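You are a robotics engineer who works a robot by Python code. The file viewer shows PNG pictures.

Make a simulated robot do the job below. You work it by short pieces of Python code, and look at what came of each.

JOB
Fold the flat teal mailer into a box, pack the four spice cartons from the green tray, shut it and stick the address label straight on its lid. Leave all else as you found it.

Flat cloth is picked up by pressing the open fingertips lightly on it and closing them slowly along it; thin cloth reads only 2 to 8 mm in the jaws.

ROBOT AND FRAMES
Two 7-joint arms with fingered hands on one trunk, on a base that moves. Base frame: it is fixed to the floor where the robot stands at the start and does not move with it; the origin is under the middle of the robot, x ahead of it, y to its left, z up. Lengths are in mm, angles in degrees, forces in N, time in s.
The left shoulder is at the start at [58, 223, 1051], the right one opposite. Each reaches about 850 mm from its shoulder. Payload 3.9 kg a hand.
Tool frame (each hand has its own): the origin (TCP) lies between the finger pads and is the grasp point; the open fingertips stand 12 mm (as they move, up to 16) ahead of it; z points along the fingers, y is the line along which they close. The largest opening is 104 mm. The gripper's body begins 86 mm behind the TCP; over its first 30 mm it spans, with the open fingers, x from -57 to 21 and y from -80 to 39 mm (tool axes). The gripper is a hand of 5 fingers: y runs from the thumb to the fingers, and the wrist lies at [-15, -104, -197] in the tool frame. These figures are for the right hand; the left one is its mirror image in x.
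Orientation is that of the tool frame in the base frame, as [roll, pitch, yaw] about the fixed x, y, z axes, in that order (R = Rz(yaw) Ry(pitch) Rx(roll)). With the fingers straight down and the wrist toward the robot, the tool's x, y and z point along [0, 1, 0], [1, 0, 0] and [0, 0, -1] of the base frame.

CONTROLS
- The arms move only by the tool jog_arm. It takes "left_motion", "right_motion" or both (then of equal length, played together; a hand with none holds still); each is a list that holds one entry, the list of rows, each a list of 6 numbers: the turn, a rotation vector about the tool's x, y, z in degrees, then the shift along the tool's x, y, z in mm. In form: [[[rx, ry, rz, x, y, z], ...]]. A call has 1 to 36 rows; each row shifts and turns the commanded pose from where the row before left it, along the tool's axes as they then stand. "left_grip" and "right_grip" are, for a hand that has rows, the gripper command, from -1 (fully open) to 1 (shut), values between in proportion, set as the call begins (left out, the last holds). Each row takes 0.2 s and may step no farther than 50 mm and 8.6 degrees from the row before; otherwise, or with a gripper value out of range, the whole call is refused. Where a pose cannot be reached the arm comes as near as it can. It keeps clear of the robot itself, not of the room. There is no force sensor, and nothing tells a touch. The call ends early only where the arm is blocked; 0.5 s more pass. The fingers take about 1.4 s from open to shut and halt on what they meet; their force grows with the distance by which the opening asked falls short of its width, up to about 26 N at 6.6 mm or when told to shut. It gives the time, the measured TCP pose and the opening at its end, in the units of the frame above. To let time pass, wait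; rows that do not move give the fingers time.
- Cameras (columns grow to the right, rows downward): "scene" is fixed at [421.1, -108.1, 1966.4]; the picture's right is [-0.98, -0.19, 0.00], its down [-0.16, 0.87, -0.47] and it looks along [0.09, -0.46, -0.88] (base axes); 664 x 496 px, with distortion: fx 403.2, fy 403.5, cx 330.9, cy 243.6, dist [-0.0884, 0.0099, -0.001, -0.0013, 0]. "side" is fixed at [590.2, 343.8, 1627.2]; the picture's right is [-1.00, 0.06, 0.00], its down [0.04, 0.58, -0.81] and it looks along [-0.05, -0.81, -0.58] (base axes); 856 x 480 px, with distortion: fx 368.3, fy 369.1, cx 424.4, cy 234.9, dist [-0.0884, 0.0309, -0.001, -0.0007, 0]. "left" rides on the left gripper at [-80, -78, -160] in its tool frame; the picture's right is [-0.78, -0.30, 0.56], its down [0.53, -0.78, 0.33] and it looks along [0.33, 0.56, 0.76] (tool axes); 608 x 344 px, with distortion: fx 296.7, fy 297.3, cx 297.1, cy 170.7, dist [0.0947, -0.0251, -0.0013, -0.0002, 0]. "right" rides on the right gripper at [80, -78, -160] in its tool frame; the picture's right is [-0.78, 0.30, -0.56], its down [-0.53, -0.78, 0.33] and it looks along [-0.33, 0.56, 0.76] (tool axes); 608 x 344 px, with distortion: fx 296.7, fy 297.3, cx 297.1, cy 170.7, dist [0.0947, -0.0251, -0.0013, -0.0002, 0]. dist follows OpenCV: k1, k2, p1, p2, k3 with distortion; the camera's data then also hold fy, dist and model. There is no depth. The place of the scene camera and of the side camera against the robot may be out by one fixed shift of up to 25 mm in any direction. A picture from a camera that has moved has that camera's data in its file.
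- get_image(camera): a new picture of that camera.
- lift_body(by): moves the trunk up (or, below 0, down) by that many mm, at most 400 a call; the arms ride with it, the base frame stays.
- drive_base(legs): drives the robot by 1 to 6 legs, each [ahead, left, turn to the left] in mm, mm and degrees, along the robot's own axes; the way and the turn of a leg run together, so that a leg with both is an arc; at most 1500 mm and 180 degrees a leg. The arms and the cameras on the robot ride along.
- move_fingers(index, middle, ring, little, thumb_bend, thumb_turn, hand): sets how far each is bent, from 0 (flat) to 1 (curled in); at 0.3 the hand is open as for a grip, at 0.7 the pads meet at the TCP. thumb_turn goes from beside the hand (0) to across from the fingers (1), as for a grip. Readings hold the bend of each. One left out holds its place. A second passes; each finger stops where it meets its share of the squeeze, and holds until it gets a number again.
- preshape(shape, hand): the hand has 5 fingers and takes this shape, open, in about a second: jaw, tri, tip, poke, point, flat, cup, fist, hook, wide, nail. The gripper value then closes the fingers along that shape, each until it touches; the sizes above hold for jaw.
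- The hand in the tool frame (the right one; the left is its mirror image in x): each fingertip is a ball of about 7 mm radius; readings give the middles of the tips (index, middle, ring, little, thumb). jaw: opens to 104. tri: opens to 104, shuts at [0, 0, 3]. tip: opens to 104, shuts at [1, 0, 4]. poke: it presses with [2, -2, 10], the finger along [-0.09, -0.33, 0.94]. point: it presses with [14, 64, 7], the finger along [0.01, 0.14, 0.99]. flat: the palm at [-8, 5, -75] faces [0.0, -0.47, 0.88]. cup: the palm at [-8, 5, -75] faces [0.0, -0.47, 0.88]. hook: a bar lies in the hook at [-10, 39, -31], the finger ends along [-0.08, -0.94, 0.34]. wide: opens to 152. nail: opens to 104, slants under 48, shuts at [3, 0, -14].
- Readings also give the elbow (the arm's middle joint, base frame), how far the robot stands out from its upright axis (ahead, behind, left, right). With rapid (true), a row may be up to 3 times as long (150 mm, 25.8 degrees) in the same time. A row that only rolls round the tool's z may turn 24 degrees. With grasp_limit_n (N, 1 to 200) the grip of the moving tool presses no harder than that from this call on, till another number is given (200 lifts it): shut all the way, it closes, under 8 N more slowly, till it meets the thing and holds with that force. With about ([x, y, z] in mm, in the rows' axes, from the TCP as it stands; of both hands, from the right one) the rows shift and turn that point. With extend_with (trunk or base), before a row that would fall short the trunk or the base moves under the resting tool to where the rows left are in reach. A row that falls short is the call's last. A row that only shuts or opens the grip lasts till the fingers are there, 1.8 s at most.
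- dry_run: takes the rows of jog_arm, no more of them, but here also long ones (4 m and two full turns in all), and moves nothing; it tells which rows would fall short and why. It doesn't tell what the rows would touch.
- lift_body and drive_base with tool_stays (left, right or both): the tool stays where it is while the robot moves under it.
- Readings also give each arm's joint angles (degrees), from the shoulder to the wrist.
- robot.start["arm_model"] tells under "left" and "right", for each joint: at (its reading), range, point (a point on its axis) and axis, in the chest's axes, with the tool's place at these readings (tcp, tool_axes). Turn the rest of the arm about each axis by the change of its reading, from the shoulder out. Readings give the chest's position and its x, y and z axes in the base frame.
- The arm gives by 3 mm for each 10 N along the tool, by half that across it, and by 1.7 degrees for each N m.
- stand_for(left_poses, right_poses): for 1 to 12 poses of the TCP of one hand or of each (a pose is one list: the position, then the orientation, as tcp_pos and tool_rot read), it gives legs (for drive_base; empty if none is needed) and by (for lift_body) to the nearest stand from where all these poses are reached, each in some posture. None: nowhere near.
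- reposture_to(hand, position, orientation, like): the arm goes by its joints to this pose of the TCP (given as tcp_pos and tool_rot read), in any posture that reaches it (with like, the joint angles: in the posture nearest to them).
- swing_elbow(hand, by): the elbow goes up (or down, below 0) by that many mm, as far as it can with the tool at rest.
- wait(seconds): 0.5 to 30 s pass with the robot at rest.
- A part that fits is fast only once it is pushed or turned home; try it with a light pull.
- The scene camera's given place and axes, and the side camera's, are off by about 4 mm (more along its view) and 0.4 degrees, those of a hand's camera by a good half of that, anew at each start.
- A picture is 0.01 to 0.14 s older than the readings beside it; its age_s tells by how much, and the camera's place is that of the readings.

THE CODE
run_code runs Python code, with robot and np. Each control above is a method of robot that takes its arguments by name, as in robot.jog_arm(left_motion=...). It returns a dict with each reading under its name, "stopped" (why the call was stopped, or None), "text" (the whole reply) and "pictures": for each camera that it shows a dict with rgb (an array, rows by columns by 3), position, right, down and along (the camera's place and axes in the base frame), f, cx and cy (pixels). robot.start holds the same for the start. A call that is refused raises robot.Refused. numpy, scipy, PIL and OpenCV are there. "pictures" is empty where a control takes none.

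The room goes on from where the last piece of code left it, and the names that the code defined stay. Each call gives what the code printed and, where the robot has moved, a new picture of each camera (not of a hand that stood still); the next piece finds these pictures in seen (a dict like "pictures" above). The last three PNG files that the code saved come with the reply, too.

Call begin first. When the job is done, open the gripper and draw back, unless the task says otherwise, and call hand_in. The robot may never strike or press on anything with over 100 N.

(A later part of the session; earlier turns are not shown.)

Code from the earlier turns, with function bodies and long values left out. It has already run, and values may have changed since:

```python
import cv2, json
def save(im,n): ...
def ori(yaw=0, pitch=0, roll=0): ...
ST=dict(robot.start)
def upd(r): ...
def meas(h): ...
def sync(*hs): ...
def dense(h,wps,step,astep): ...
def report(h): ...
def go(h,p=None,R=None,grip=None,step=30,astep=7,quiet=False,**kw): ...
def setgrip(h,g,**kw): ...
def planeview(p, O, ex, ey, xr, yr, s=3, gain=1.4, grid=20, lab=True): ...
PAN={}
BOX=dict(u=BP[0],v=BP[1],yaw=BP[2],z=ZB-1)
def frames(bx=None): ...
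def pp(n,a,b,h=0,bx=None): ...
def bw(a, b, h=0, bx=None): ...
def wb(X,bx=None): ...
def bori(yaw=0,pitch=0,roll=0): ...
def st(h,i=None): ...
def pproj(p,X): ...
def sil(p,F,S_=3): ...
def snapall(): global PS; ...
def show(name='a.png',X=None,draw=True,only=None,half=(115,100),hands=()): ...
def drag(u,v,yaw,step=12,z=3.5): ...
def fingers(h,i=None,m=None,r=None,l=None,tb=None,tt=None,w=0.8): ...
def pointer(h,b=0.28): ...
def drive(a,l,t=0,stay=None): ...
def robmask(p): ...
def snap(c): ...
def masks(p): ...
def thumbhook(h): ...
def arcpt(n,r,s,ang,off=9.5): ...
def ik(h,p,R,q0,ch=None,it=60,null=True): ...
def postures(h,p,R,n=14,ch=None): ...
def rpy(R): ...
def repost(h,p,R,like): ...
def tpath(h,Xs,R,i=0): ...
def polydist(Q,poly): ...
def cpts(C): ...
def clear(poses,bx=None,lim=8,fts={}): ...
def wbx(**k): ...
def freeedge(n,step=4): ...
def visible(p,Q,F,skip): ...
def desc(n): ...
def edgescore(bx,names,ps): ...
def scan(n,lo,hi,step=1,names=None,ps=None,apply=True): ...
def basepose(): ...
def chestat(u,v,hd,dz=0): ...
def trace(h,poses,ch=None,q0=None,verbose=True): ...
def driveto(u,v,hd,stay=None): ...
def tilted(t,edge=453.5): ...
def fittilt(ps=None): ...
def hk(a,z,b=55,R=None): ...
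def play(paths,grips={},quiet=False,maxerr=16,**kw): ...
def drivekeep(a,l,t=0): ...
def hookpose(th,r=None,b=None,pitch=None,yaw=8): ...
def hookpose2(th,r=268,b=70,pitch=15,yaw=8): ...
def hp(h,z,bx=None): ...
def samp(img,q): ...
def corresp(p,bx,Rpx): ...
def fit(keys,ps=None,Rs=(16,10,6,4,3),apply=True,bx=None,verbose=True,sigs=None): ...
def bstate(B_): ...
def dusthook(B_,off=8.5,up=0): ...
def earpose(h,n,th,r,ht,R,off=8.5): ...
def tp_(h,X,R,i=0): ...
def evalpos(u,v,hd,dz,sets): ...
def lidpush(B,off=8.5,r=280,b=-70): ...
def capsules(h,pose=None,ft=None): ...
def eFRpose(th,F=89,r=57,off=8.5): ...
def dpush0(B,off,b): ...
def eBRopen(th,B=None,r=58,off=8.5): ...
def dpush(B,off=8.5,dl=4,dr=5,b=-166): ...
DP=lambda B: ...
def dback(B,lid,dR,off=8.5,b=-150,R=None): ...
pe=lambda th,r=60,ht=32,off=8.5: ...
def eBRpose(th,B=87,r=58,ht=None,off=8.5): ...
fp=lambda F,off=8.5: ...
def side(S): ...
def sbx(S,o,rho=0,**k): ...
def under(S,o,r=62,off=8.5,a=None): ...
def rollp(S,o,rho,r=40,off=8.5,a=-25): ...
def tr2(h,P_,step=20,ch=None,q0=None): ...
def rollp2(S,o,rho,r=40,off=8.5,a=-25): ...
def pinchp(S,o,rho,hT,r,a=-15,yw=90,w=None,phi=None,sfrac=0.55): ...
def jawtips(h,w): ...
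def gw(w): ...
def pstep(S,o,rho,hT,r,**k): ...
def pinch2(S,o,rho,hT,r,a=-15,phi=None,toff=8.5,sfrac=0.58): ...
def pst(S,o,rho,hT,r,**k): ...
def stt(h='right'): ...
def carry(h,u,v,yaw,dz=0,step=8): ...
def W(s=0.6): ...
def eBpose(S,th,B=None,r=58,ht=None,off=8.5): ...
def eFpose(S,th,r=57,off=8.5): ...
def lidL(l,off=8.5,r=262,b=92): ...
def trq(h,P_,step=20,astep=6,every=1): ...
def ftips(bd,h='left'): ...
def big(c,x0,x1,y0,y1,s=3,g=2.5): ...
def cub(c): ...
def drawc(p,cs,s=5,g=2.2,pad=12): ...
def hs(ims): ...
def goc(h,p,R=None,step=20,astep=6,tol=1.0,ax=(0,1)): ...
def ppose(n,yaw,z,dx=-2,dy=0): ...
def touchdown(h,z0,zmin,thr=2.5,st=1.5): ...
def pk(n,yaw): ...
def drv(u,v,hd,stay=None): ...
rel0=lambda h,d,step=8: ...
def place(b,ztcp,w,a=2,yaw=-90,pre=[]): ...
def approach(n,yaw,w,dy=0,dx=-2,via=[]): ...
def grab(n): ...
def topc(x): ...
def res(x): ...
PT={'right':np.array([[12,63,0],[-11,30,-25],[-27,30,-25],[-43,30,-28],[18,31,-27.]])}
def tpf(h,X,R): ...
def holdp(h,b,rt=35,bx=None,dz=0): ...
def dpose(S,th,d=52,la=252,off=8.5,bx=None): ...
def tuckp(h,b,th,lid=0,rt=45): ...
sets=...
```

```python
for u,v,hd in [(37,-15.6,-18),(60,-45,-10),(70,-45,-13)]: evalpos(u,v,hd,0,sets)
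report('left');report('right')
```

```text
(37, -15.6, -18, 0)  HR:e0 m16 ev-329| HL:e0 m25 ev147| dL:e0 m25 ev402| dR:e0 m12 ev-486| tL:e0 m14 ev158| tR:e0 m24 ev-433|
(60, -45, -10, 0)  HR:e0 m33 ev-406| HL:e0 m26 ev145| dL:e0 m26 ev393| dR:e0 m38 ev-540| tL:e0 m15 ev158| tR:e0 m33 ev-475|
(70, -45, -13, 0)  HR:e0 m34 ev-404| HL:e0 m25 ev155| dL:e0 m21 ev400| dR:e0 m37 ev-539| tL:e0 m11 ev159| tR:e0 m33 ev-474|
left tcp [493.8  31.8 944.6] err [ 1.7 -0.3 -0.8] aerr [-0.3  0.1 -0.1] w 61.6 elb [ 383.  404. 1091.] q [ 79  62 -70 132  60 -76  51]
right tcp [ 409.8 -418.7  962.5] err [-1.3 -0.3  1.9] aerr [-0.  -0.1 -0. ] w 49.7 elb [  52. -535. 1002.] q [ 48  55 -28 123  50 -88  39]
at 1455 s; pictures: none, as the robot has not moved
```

```python
PR=[(np.array([540,-290,1060.]),ori(3,0,0))];PL=[(np.array([590,110,990.]),ori(-10,-5,-20))]
s1,s2=tr2('right',PR),tr2('left',PL);print(s1,s2);assert 'err 0' in s1 and 'err 0' in s2
play({'right':dense('right',PR,25,6)});play({'left':dense('left',PL,25,6)})
upd(robot.preshape(shape='point',hand='left'));W(1.0);print(ST['left_fingertips'])
drv(55,-45,-10,'both');report('left');report('right')
snapall();fit(['u','v','yaw','B','lid','tuck','dL','dR']);show(half=(190,160))
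```

```text
end [103.  36. -80.  94.  76. -75.  38.] minm 23 maxdq 27 err 0 elbv -551..-486 end [ 81.  72. -65. 113.  78. -68.  55.] minm 13 maxdq 3 err 0 elbv 415..446
right tcp [ 538.7 -288.8 1062.3] err [-1.3  1.2  2.3] aerr [-0.2  0.1 -0.2] w 49.7 elb [ 245. -441. 1062.] q [  79   24  -41   94   52 -100   27]
left tcp [594.4 111.6 989.3] err [ 4.4  1.6 -0.7] aerr [-0.4  0.2  0.3] w 61.6 elb [ 342.  443. 1106.] q [ 77  72 -61 111  79 -68  53]
[[-13.9, 63.0, 0.0], [10.5, -7.7, -57.0], [25.0, -8.6, -63.0], [37.3, -10.5, -67.3], [-18.5, 30.8, -26.4]]
drive None [ 59.9 -39.9 -10.1]
left tcp [593.8 111.3 989.8] err [0. 0. 0.] aerr [0. 0. 0.] w 96.1 elb [ 327.  430. 1101.] q [ 81  64 -64 109  80 -69  49]
right tcp [ 538.1 -288.8 1062.5] err [0. 0. 0.] aerr [0. 0. 0.] w 49.7 elb [ 292. -475. 1049.] q [  75   32  -37  107   53 -107   36]
fit u=575.2(0.5) v=-182.7(0.4) yaw=3.3(0.2) B=85.8(1.0) lid=-0.6(1.3) tuck=-0.8(1.5) dL=0.8(1.4) dR=0.5(1.9) n 1030 med 0.82
at 1465 s; pictures: scene, right, left, side, a.png
```

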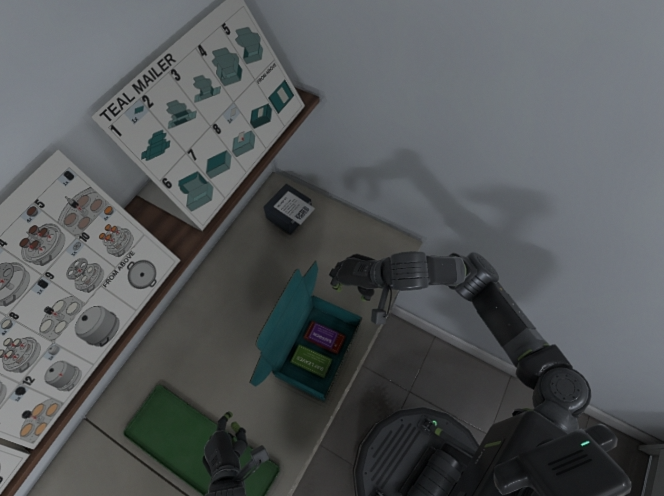

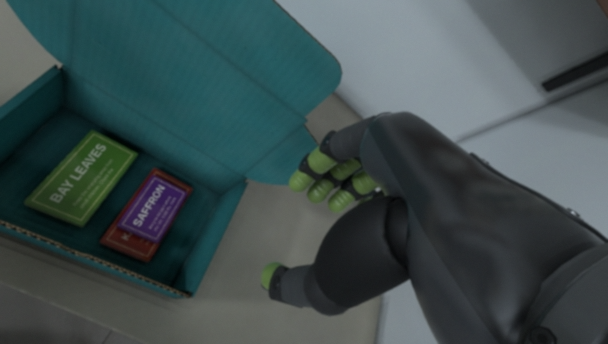

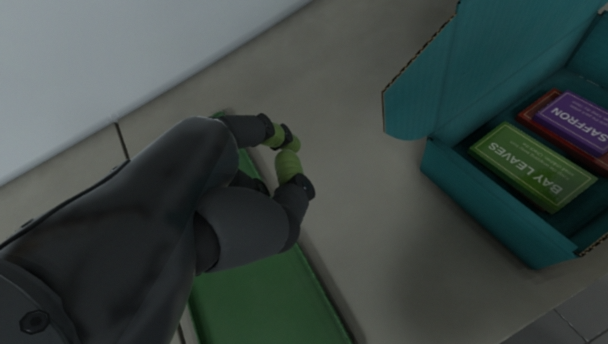

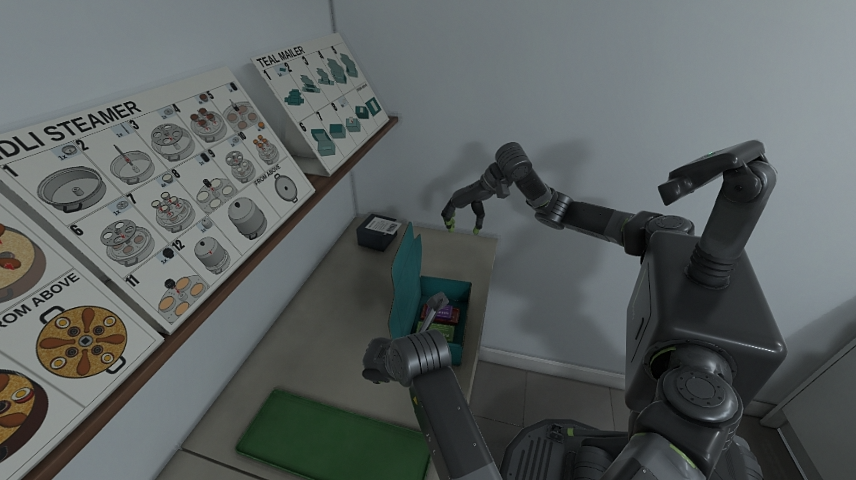

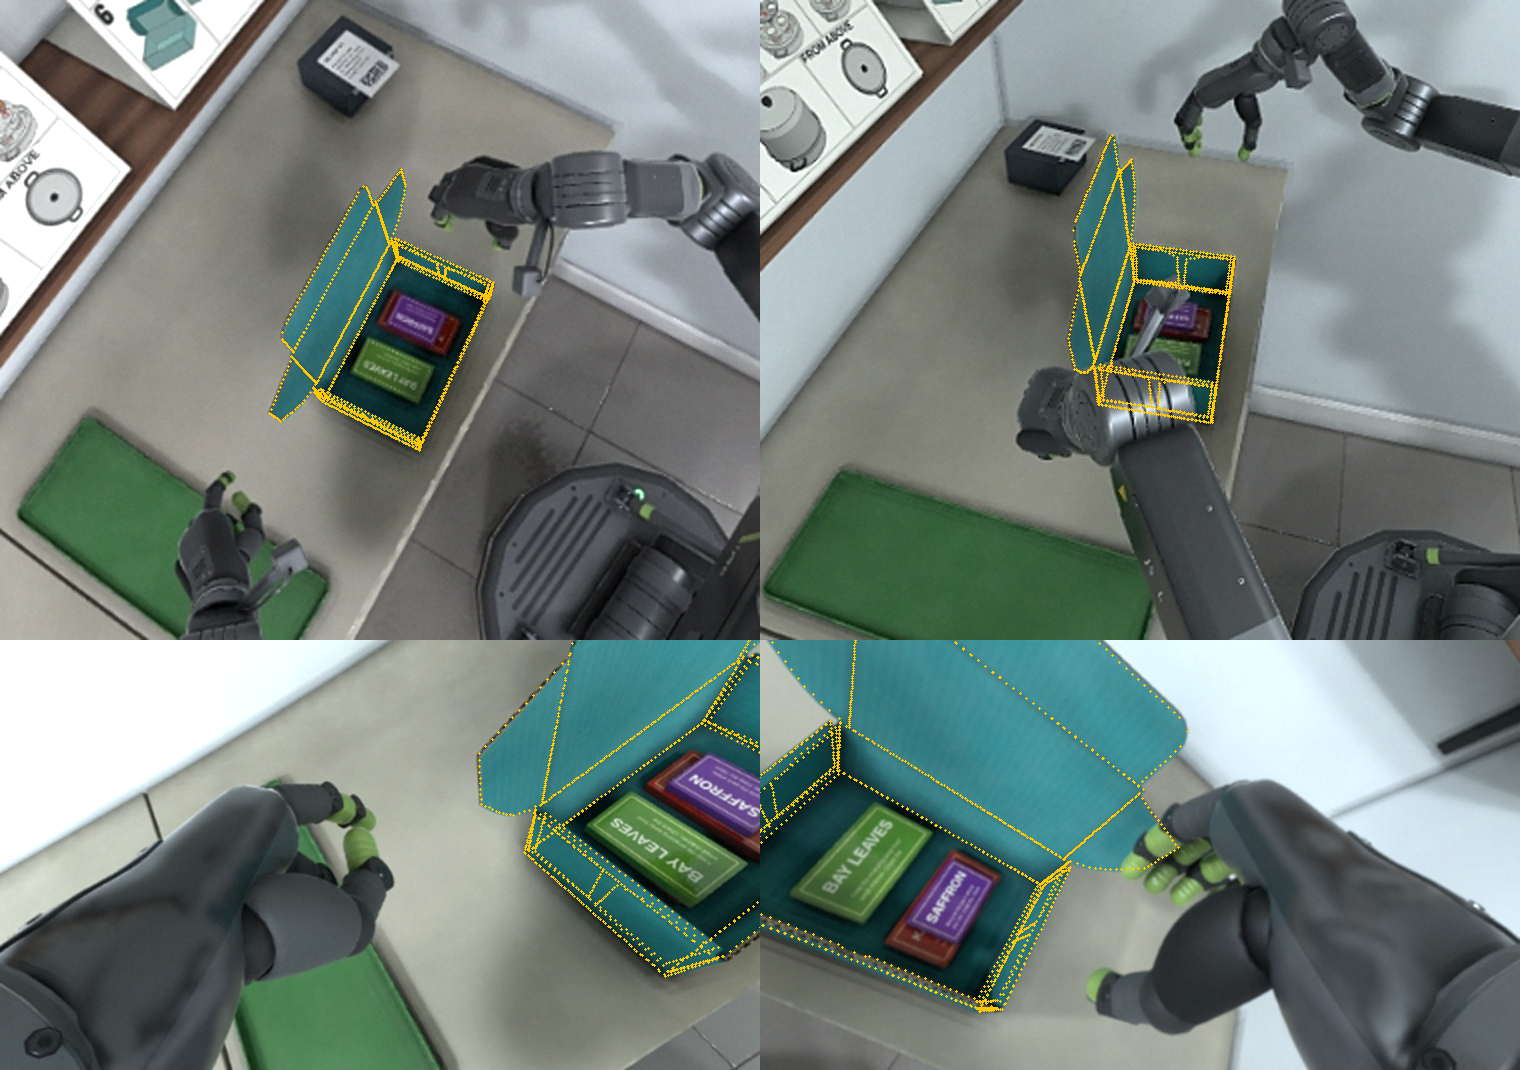

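```python
PT['left']=np.array(ST['left_fingertips']);PT['right']=PT['left']*[-1,1,1]
upd(robot.swing_elbow(hand='right',by=100));sync('right');report('right')
H=holdp('right',-45,30);Hup=holdp('right',-45,30,dz=62)
P_=[(Hup[0]+[-90,0,5],Hup[1]),Hup];s=tr2('right',P_+[H]);print(s);assert 'err 0' in s
for q in dense('right',P_+[H],25,15): print(clear({'right':q},BOX,10),end='|')
play({'right':dense('right',P_,20,6)},{'right':gw(36)});report('right')
goc('right',H[0],H[1],step=10)
snapall();fit(['B','lid','tuck']);show(X=bw(90,0,220),half=(190,160));print(wb(meas('right')[0]),wb(holdp('right',-45,30)[0]))
```

```text
right tcp [ 539.2 -290.1 1061.2] err [0. 0. 0.] aerr [0. 0. 0.] w 49.7 elb [ 253. -524. 1148.] q [ 96  45 -68 107  70 -87  46]
end [102.  19. -81.  65.  75. -77.  33.] minm 32 maxdq 14 err 0 elbv -513..-380
|||||||||||right tcp [ 682.5 -219.7 1103. ] err [ 1.5  2.  -0.7] aerr [ 0.  -0.   0.1] w 36.9 elb [ 351. -376. 1194.] q [104  13 -71  56  71 -85  27]
right tcp [ 682.5 -219.7 1103. ] err [ 1.5  2.  -0.7] aerr [ 0.  -0.   0.1] w 36.9 elb [ 351. -376. 1194.] q [104  13 -71  56  71 -85  27]
fit B=85.7(0.8) lid=-0.5(1.3) tuck=-1.4(1.5) n 810 med 0.81
[ 97.1 -44.8 256.1] [ 97.8 -45.  256.6]
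at 1471 s; pictures: scene, right, side, a.png
```

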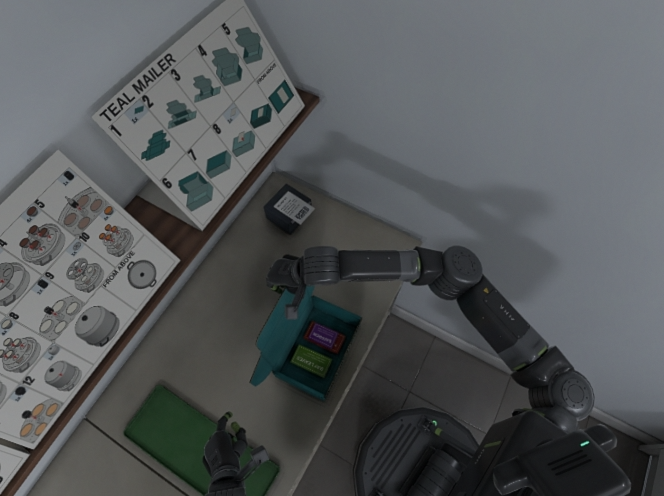

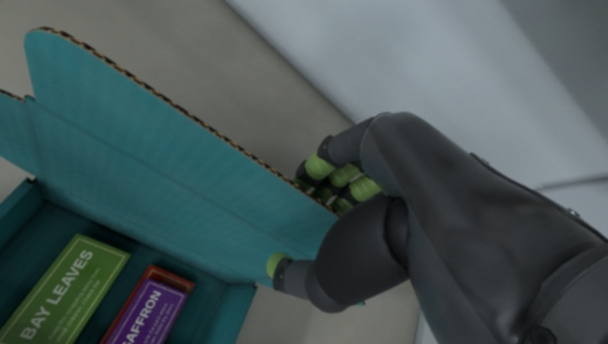

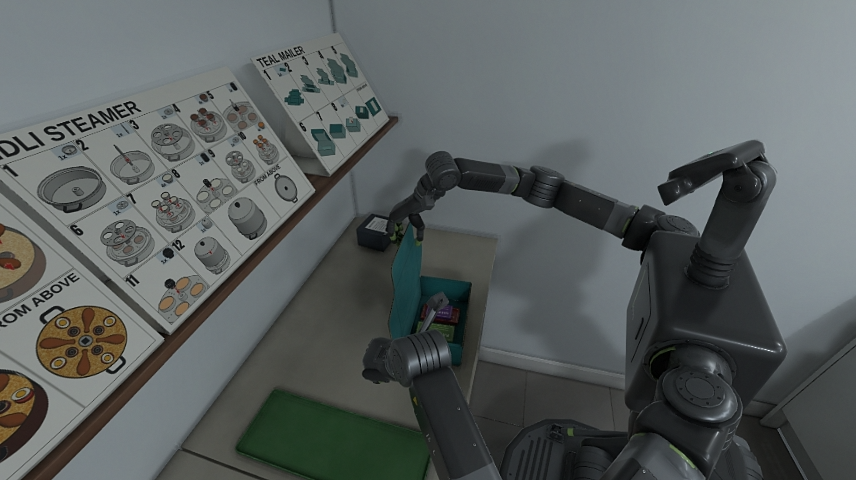

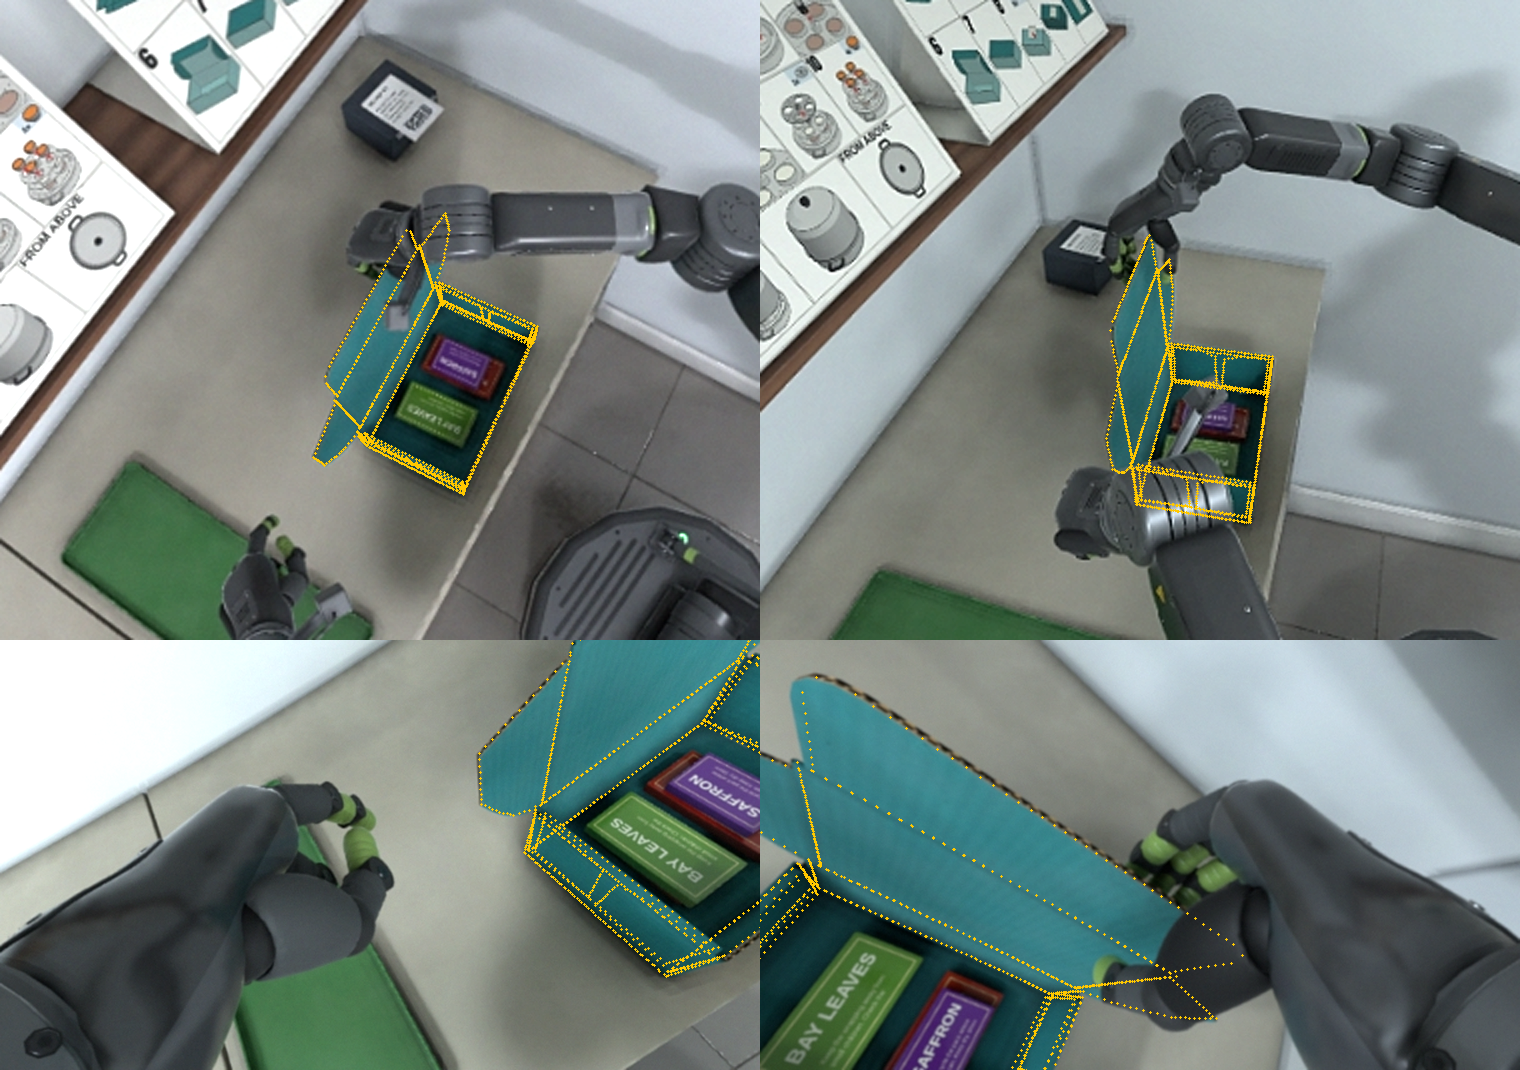

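```python
def panview(p,n,ar,br,s=4,g=2.0,bx=None):
    R,t=frames(bx)[n];return planeview(p,t,-R[:,1],R[:,0],(-br[1],-br[0]),ar,s=s,gain=g,grid=10,lab=False)
im=panview(PS['right'],'tuck',(270,385),(60,140),6)
def pl_(im,n,ar,br,s):
    P_=PAN[n]['poly'];cv2.polylines(im,[np.round(np.c_[(br[1]-P_[:,1])*s,(ar[1]-P_[:,0])*s]).astype(np.int32)],True,(255,0,0),1);return im
for n in('tuck','lid','dL'): pl_(im,n,(270,385),(60,140),6)
im2=panview(PS['left'],'dL',(145,310),(90,190),4.18)
for n in('lid','dL'): pl_(im2,n,(145,310),(90,190),4.18)
save(hs([im,im2]),'b.png')
setgrip('right',1,grasp_limit_n=10);W(0.5);report('right')
snapall();fit(['u','v','yaw','B','lid','tuck','dL']);show(X=bw(90,0,220),half=(190,160))
```

```text
right tcp [ 674.2 -221.9 1041.6] err [-0.7  0.1 -0.4] aerr [ 0.  -0.   0.1] w 0.2 elb [ 347. -402. 1159.] q [ 99  18 -74  65  69 -81  33]
fit u=578.7(0.5) v=-178.1(0.5) yaw=0.7(0.2) B=87.8(0.9) lid=-1.9(1.4) tuck=-1.3(1.7) dL=0.9(1.5) n 805 med 0.7
at 1474 s; pictures: scene, right, side, b.png, a.png
```

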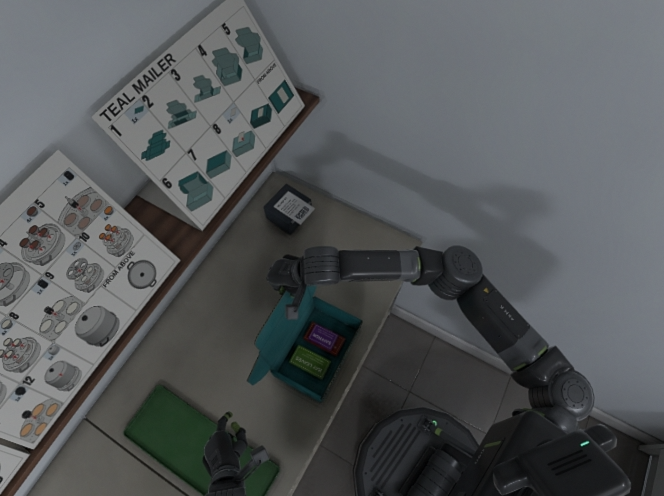

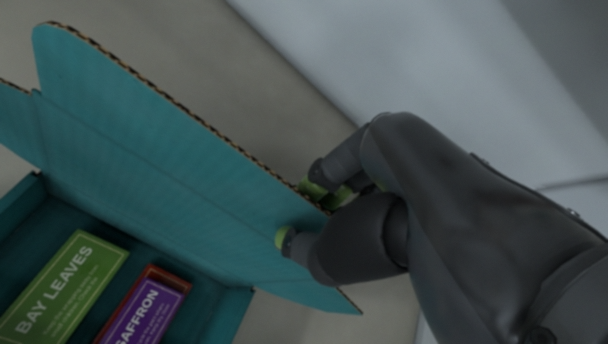

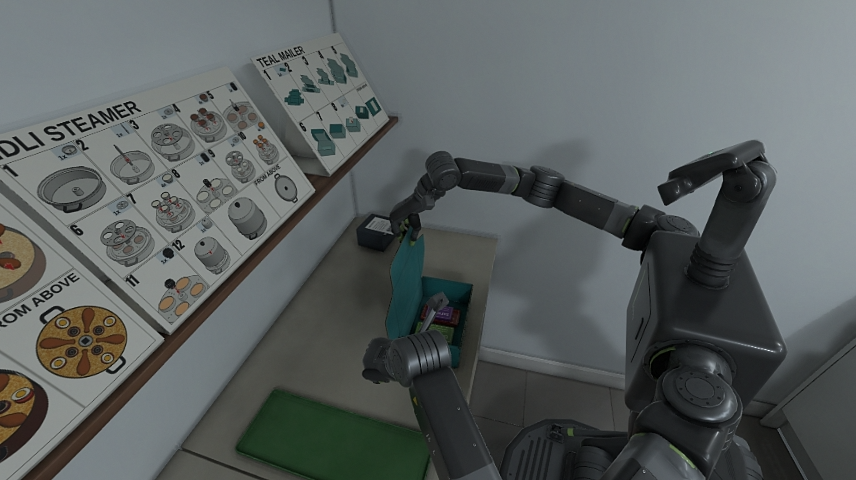

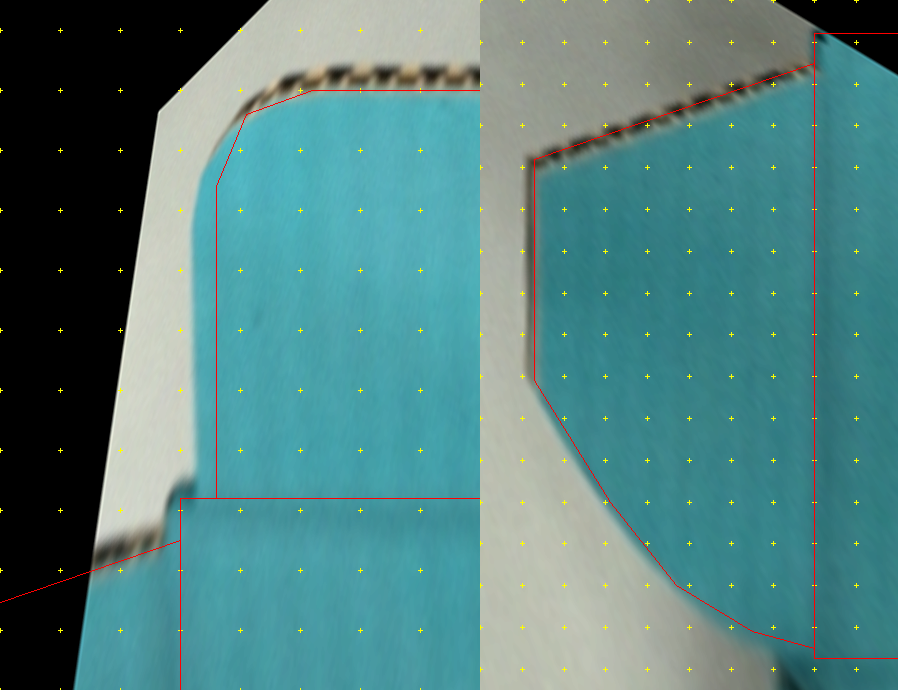

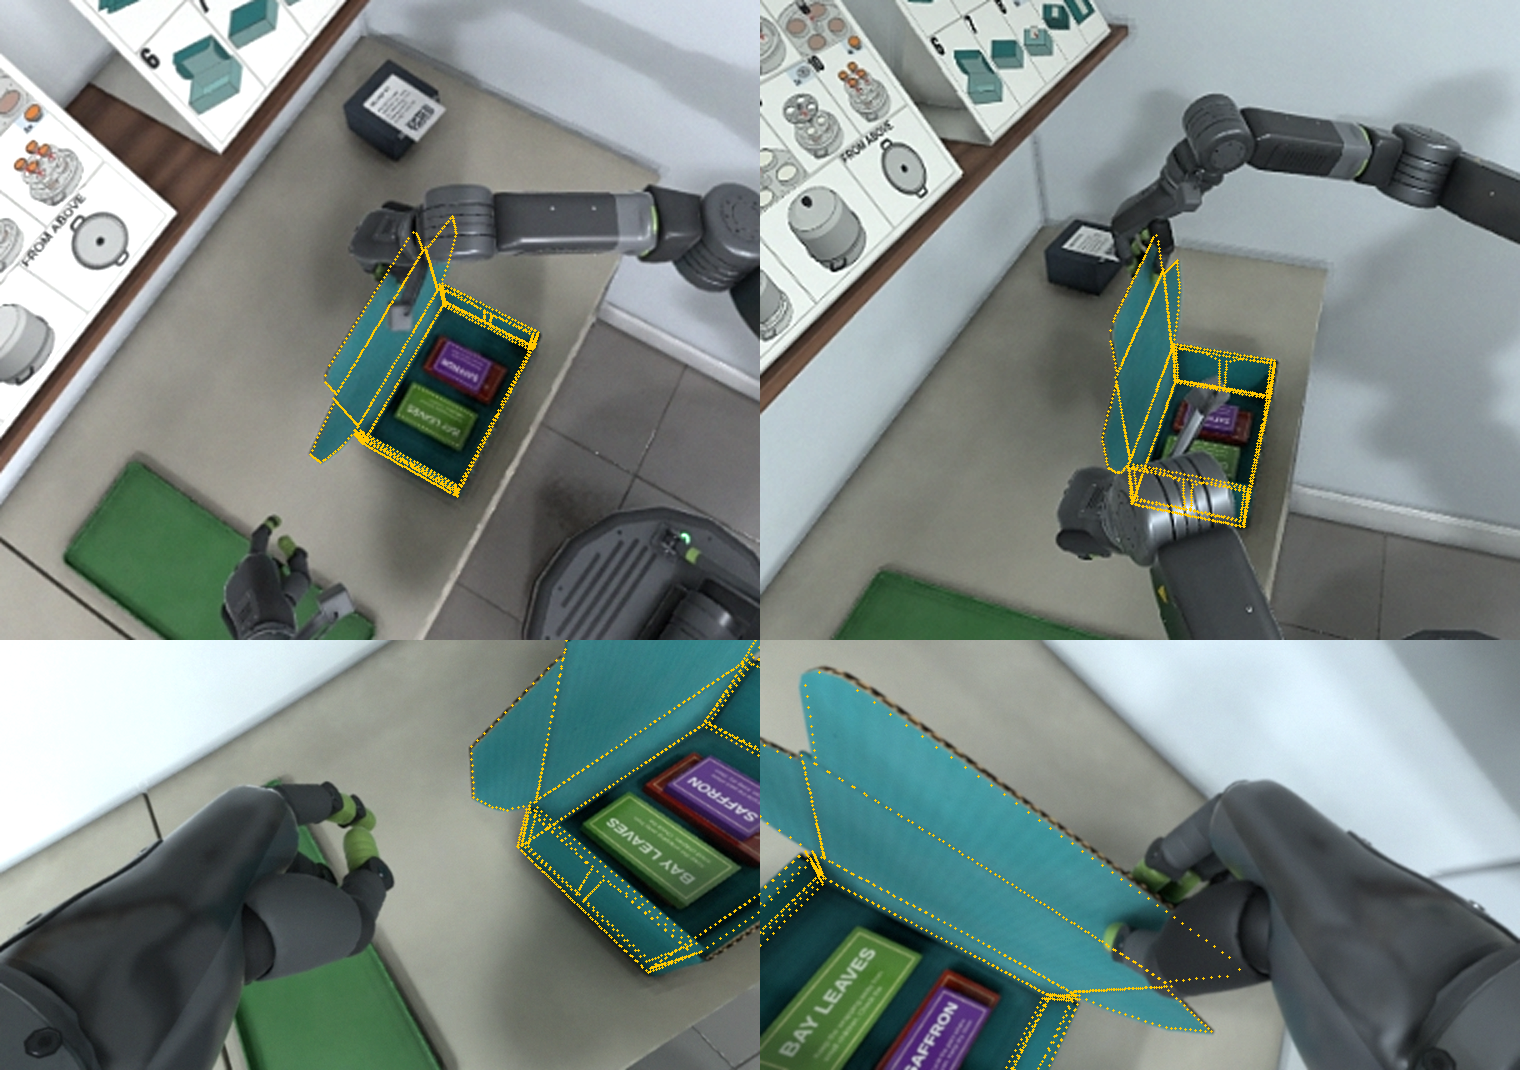

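```python
BOX.update(u=577.5,B=86.8,lid=-1)
S='L'
def dapp(S): return [dpose(S,0,d=130,la=262,off=22)[0],dpose(S,0,d=100,off=22)[0],dpose(S,0,d=52,off=18)[0]]
A=dapp(S);SW=[dpose(S,0,off=12)[0]]+[dpose(S,t)[0] for t in range(0,71,5)]
s=tr2('left',A+SW);print(s);assert 'err 0' in s
for q in dense('left',A,20,15): print(clear({'left':q},BOX,10),end='|')
play({'left':dense('left',A[:1],20,6)});play({'left':dense('left',A[1:],10,6)})
play({'left':SW});BOX['dL']=68
snapall();fit(['u','v','yaw','B','lid','tuck','dL']);show(X=bw(70,80,170),half=(150,130))
```

```text
end [ 83.  50. -72. 115.  67. -69.  83.] minm 28 maxdq 5 err 0 elbv 370..431
|||||||l.f0-dL:9 l.th-dL:0|left tcp [623.4  77.8 966.7] err [ 0.9 -2.4 -0. ] aerr [0.1 0.1 0. ] w 96.1 elb [ 325.  429. 1068.] q [ 70  63 -61 102  87 -51  54]
left tcp [619.4  -0.4 958.8] err [ 0.6 -2.5  1.8] aerr [ 0.2  0.  -0. ] w 96.1 elb [ 364.  386. 1058.] q [ 73  54 -65 104  75 -52  68]
left tcp [554.2 -26.  967.4] err [-1.2 -1.3  0.8] aerr [0.4 0.  0.4] w 96.1 elb [ 385.  366. 1078.] q [ 80  49 -68 116  66 -72  83]
fit u=560.0(0.4) v=-204.3(0.5) yaw=13.6(0.2) B=85.4(1.2) lid=-1.8(2.3) tuck=584.5(1.2) dL=-114.0(4.8) n 546 med 0.56
at 1482 s; pictures: scene, left, side, a.png
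```

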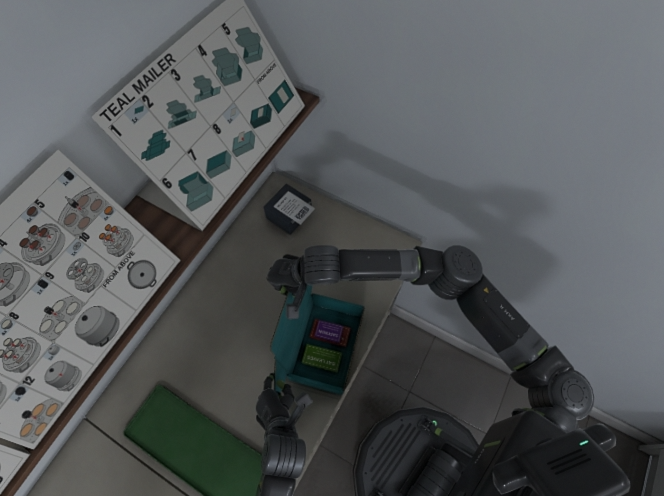

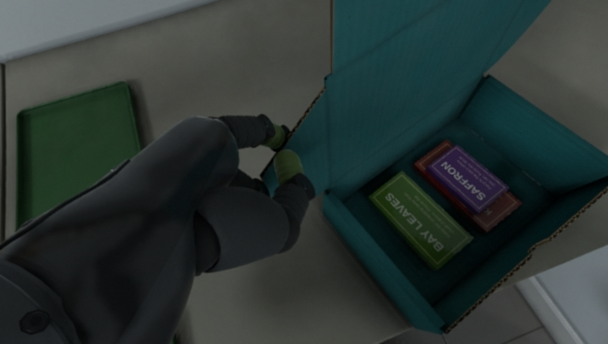

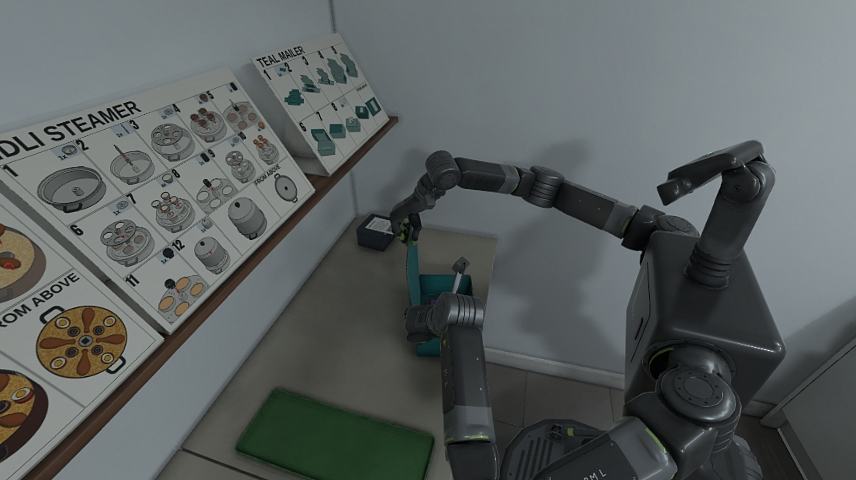

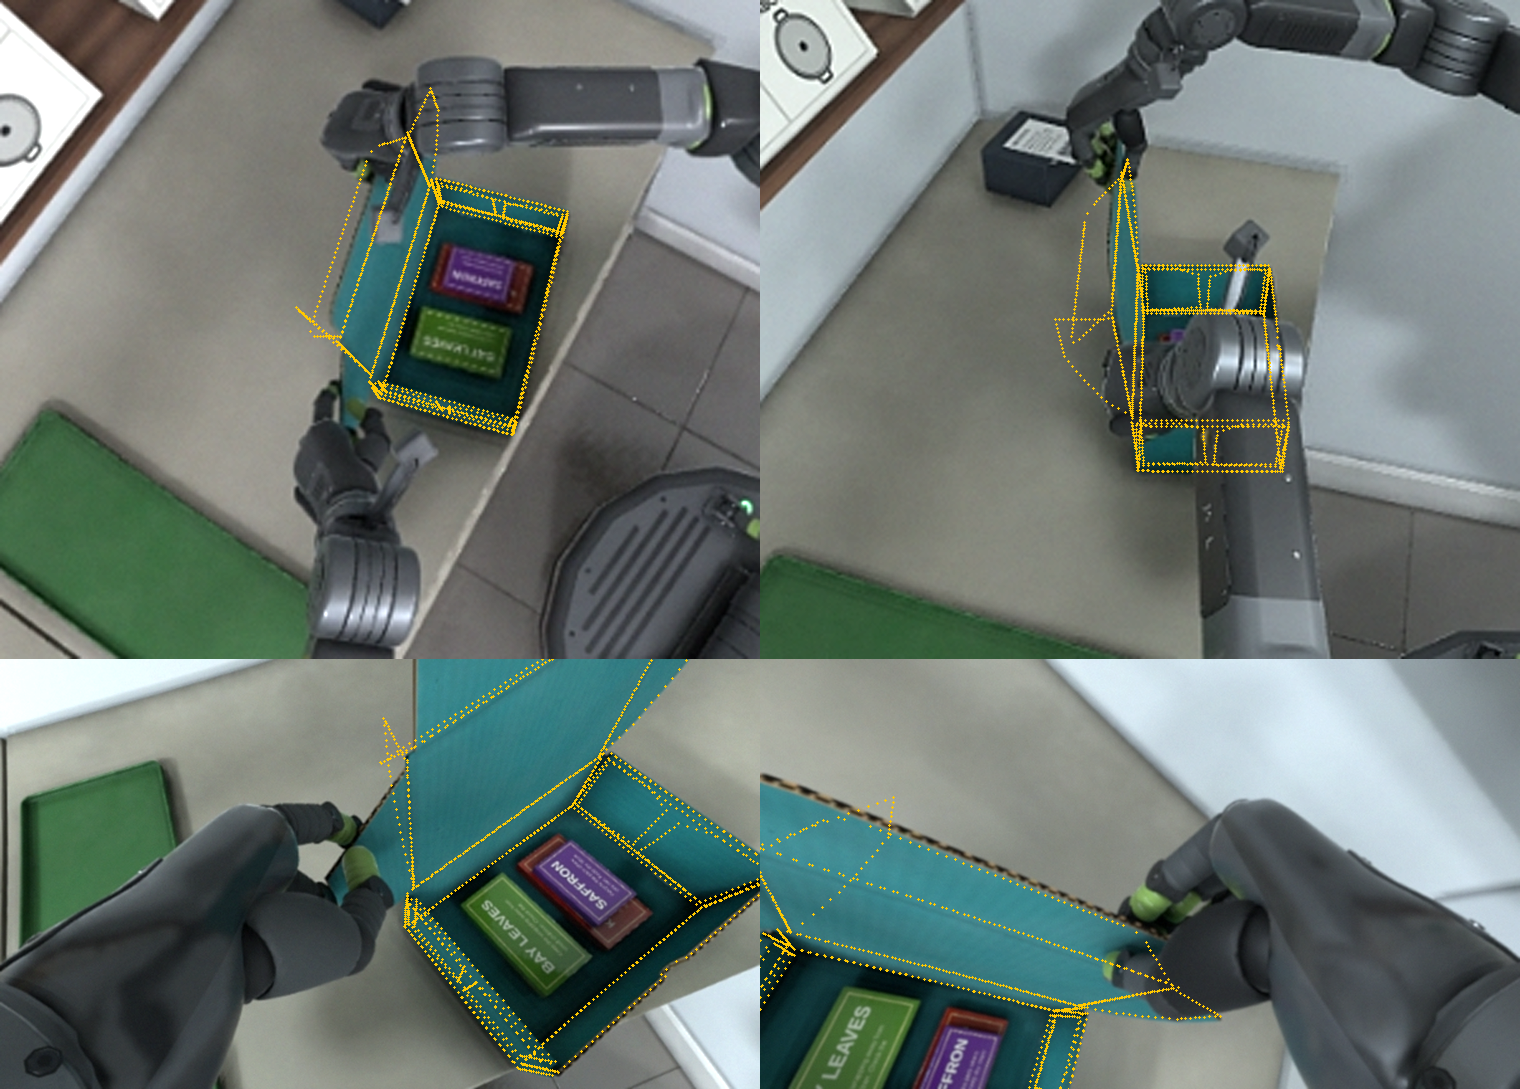

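```python
B0=dict(BOX);BOX.update(tuck=0,dL=20,lid=-1,B=85.5)
fit(['u','v','yaw','lid','dL','tuck'],Rs=(10,6,4,3));print(ST['right_fingertips'],ST['right_bend'])
BK=list(reversed(SW[:-1]))+[A[2],A[1]]
play({'left':BK})
setgrip('right',1,grasp_limit_n=200);W(0.8);print(ST['right_fingertips'])
BOX.update(u=570,v=-192,yaw=7,dL=5)
snapall();fit(['u','v','yaw']);fit(['u','v','yaw','B','lid','dL'],Rs=(8,6,4,3));show(X=bw(50,40,150),half=(190,160))
```

```text
fit u=560.0(0.3) v=-204.2(0.5) yaw=13.7(0.2) lid=-1.3(0.6) dL=12.9(6.1) tuck=1.4(2.0) n 606 med 0.62
[[5.6, 0.1, 1.4], [-10.7, 3.8, 2.7], [-27.7, 4.6, 0.0], [-43.7, 5.8, -10.8], [-0.9, -13.1, 4.1]] [0.72, 0.71, 0.7, 0.7, 0.69, 1.0]
left tcp [622.8  48.4 956.6] err [ 0.6 -1.8 -0.1] aerr [ 0.3 -0.1 -0.1] w 0.1 elb [ 335.  412. 1062.] q [ 70  60 -62 103  82 -51  59]
[[5.4, 1.7, 3.9], [-9.7, 3.0, 3.1], [-27.1, 4.1, -0.3], [-43.4, 2.9, -11.7], [-0.1, -9.2, 2.9]]
fit u=568.6(0.3) v=-183.4(0.5) yaw=3.0(0.2) n 881 med 1.03
fit u=568.4(0.6) v=-183.4(0.5) yaw=3.3(0.2) B=86.6(0.9) lid=-2.9(1.2) dL=1.8(1.8) n 898 med 1.01
at 1487 s; pictures: scene, left, side, a.png
```

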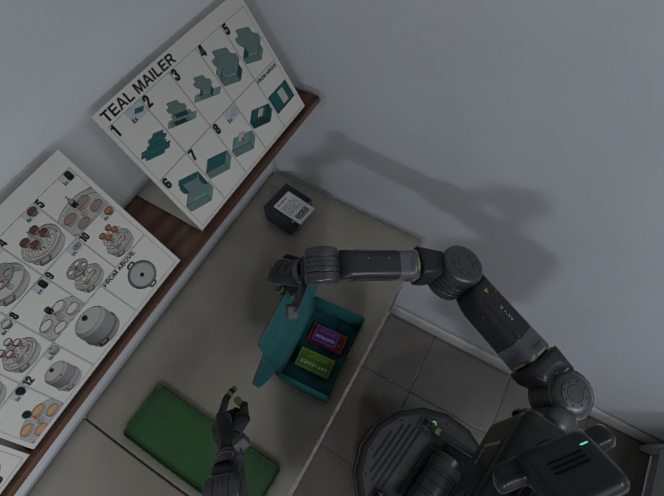

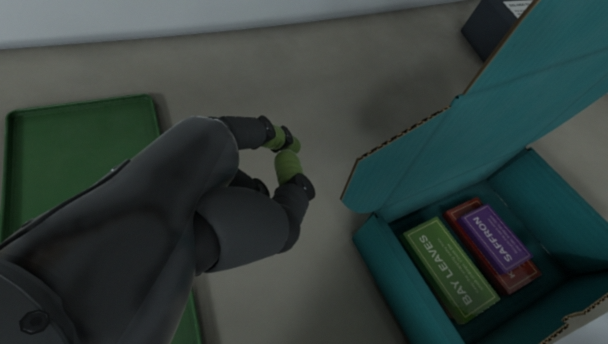

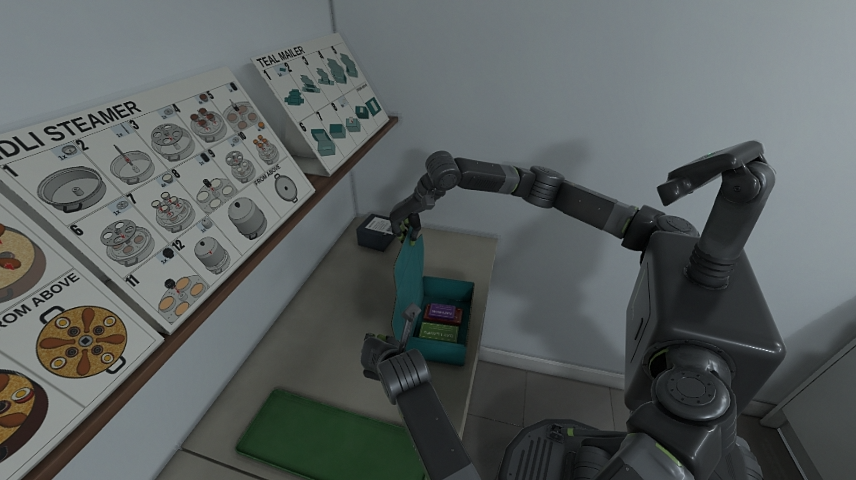

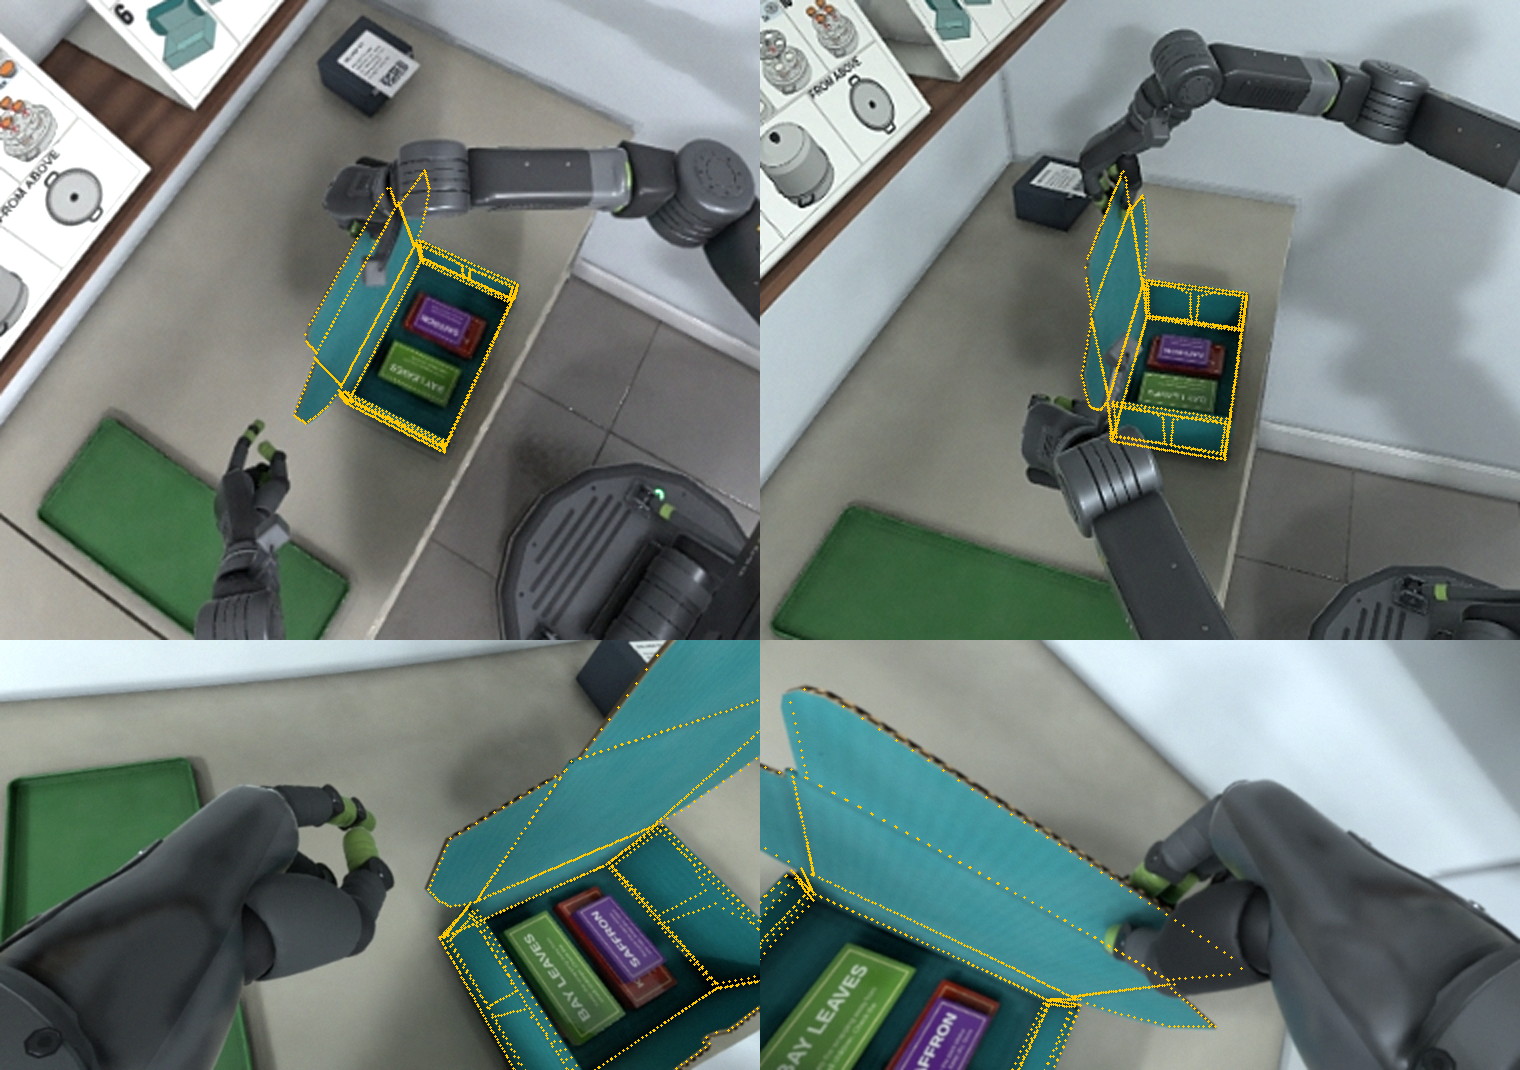

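```python
BOX.update(B=86,lid=-2.3,dL=1.5,tuck=0)
def holdp(h,b,rt=35,bx=None,dz=0,dy=0):
    bx=bx or BOX;ang=bx['B']+bx['lid']+bx['tuck'];R=bori(dy,ang-90,0)
    return (pp('tuck',302+rt+dz,b,0,bx)-R@[0,0,3],R)
def dpose(S,th,d=55,la=260,off=8.5,bx=None):
    h,sg=side(S);bx=dict(bx or BOX);bx['d'+S]=max(th,0)
    roll=np.interp(th,[0,30,80,110],[44,42,34,30]);pit=np.interp(th,[0,45,90,110],[-8,-10,-6,-4])
    return tpf(h,pp('d'+S,la,sg*(110+d),-off,bx),bori(0,pit,-sg*roll)),bx
for b in (30,50,65):
  H=holdp('right',b,20,dy=2.5);print(b,clear({'right':H},BOX,4,{'right':jawtips('right',3)}),tr2('right',[H]))
  for th in (0,45,70,90,108):
    po,bx=dpose('L',th);print('  ',th,clear({'left':po},bx,8),clear({'left':po,'right':H},bx,-20))
```

```text
30 r.f3-tuck:3 r.f2-tuck:1 r.f0-tuck:-1 r.f1-tuck:0 r.th-tuck:-3 end [103.  11. -83.  65.  75. -77.  39.] minm 34 maxdq 7 err 0 elbv -395..-364
   0 l.f0-dL:-1 HANDS cam-cam:113
   45 l.f0-dL:0 HANDS cam-cam:106
   70 l.f0-dL:0 HANDS cam-cam:97
   90 l.f0-dL:0 HANDS cam-cam:92
   108 l.f0-dL:0 HANDS f0-th:87
50 r.f3-tuck:3 r.f2-tuck:1 r.f0-tuck:-1 r.f1-tuck:0 r.th-tuck:-3 end [103.   9. -83.  64.  75. -77.  41.] minm 31 maxdq 7 err 0 elbv -394..-350
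   0 l.f0-dL:-1 HANDS cam-cam:96
   45 l.f0-dL:0 HANDS cam-cam:91
   70 l.f0-dL:0 HANDS cam-cam:87
   90 l.f0-dL:0 HANDS f0-th:85
   108 l.f0-dL:0 HANDS f0-th:73
65 r.f3-tuck:3 r.f2-tuck:1 r.f0-tuck:-1 r.f1-tuck:0 r.th-tuck:-3 end [104.   7. -83.  63.  75. -77.  42.] minm 29 maxdq 7 err 0 elbv -394..-339
   0 l.f0-dL:-1 HANDS cam-cam:84
   45 l.f0-dL:0 HANDS cam-cam:81
   70 l.f0-dL:0 HANDS cam-cam:80
   90 l.f0-dL:0 HANDS f0-th:75
   108 l.f0-dL:0 HANDS f0-th:63
at 1487 s; pictures: none, as the robot has not moved
```

```python
setgrip('right',gw(36));W(0.5)
snapall();fit(['u','v','yaw','B','lid','tuck'],Rs=(8,6,4,3))
H=holdp('right',65,21,dy=2.5)
go('right',holdp('right',-45,30)[0],step=5,quiet=True);go('right',*holdp('right',65,30,dy=2.5),step=15);goc('right',*H,step=5)
setgrip('right',1,grasp_limit_n=200);W(0.6);report('right');print(ST['right_fingertips'])
snapall();fit(['u','v','yaw','B','lid','tuck'],Rs=(8,6,4,3));show(X=bw(70,60,180),half=(170,150))
```

```text
fit u=568.2(0.5) v=-183.2(0.5) yaw=3.1(0.2) B=86.8(1.0) lid=-3.1(1.6) tuck=1.1(1.6) n 873 med 0.93
right tcp [ 664.1 -111.8 1043.8] err [-0.1  1.1  2.1] aerr [ 0.  -0.1 -0. ] w 35.9 elb [ 366. -341. 1164.] q [100   6 -75  64  66 -82  41]
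right tcp [ 665.2 -112.8 1032. ] err [ 0.4  0.9 -0.8] aerr [ 0.2 -0.3  0.2] w 0.0 elb [ 367. -341. 1159.] q [ 98   6 -75  64  66 -81  41]
[[6.7, 2.7, 4.1], [-10.0, 2.0, 1.4], [-28.2, 1.1, 1.4], [-42.4, 0.8, -13.5], [-0.1, -9.5, 1.4]]
fit u=567.6(0.5) v=-179.1(0.5) yaw=1.3(0.2) B=87.2(0.8) lid=-2.5(1.3) tuck=0.2(1.8) n 825 med 0.7
at 1496 s; pictures: scene, right, side, a.png
```

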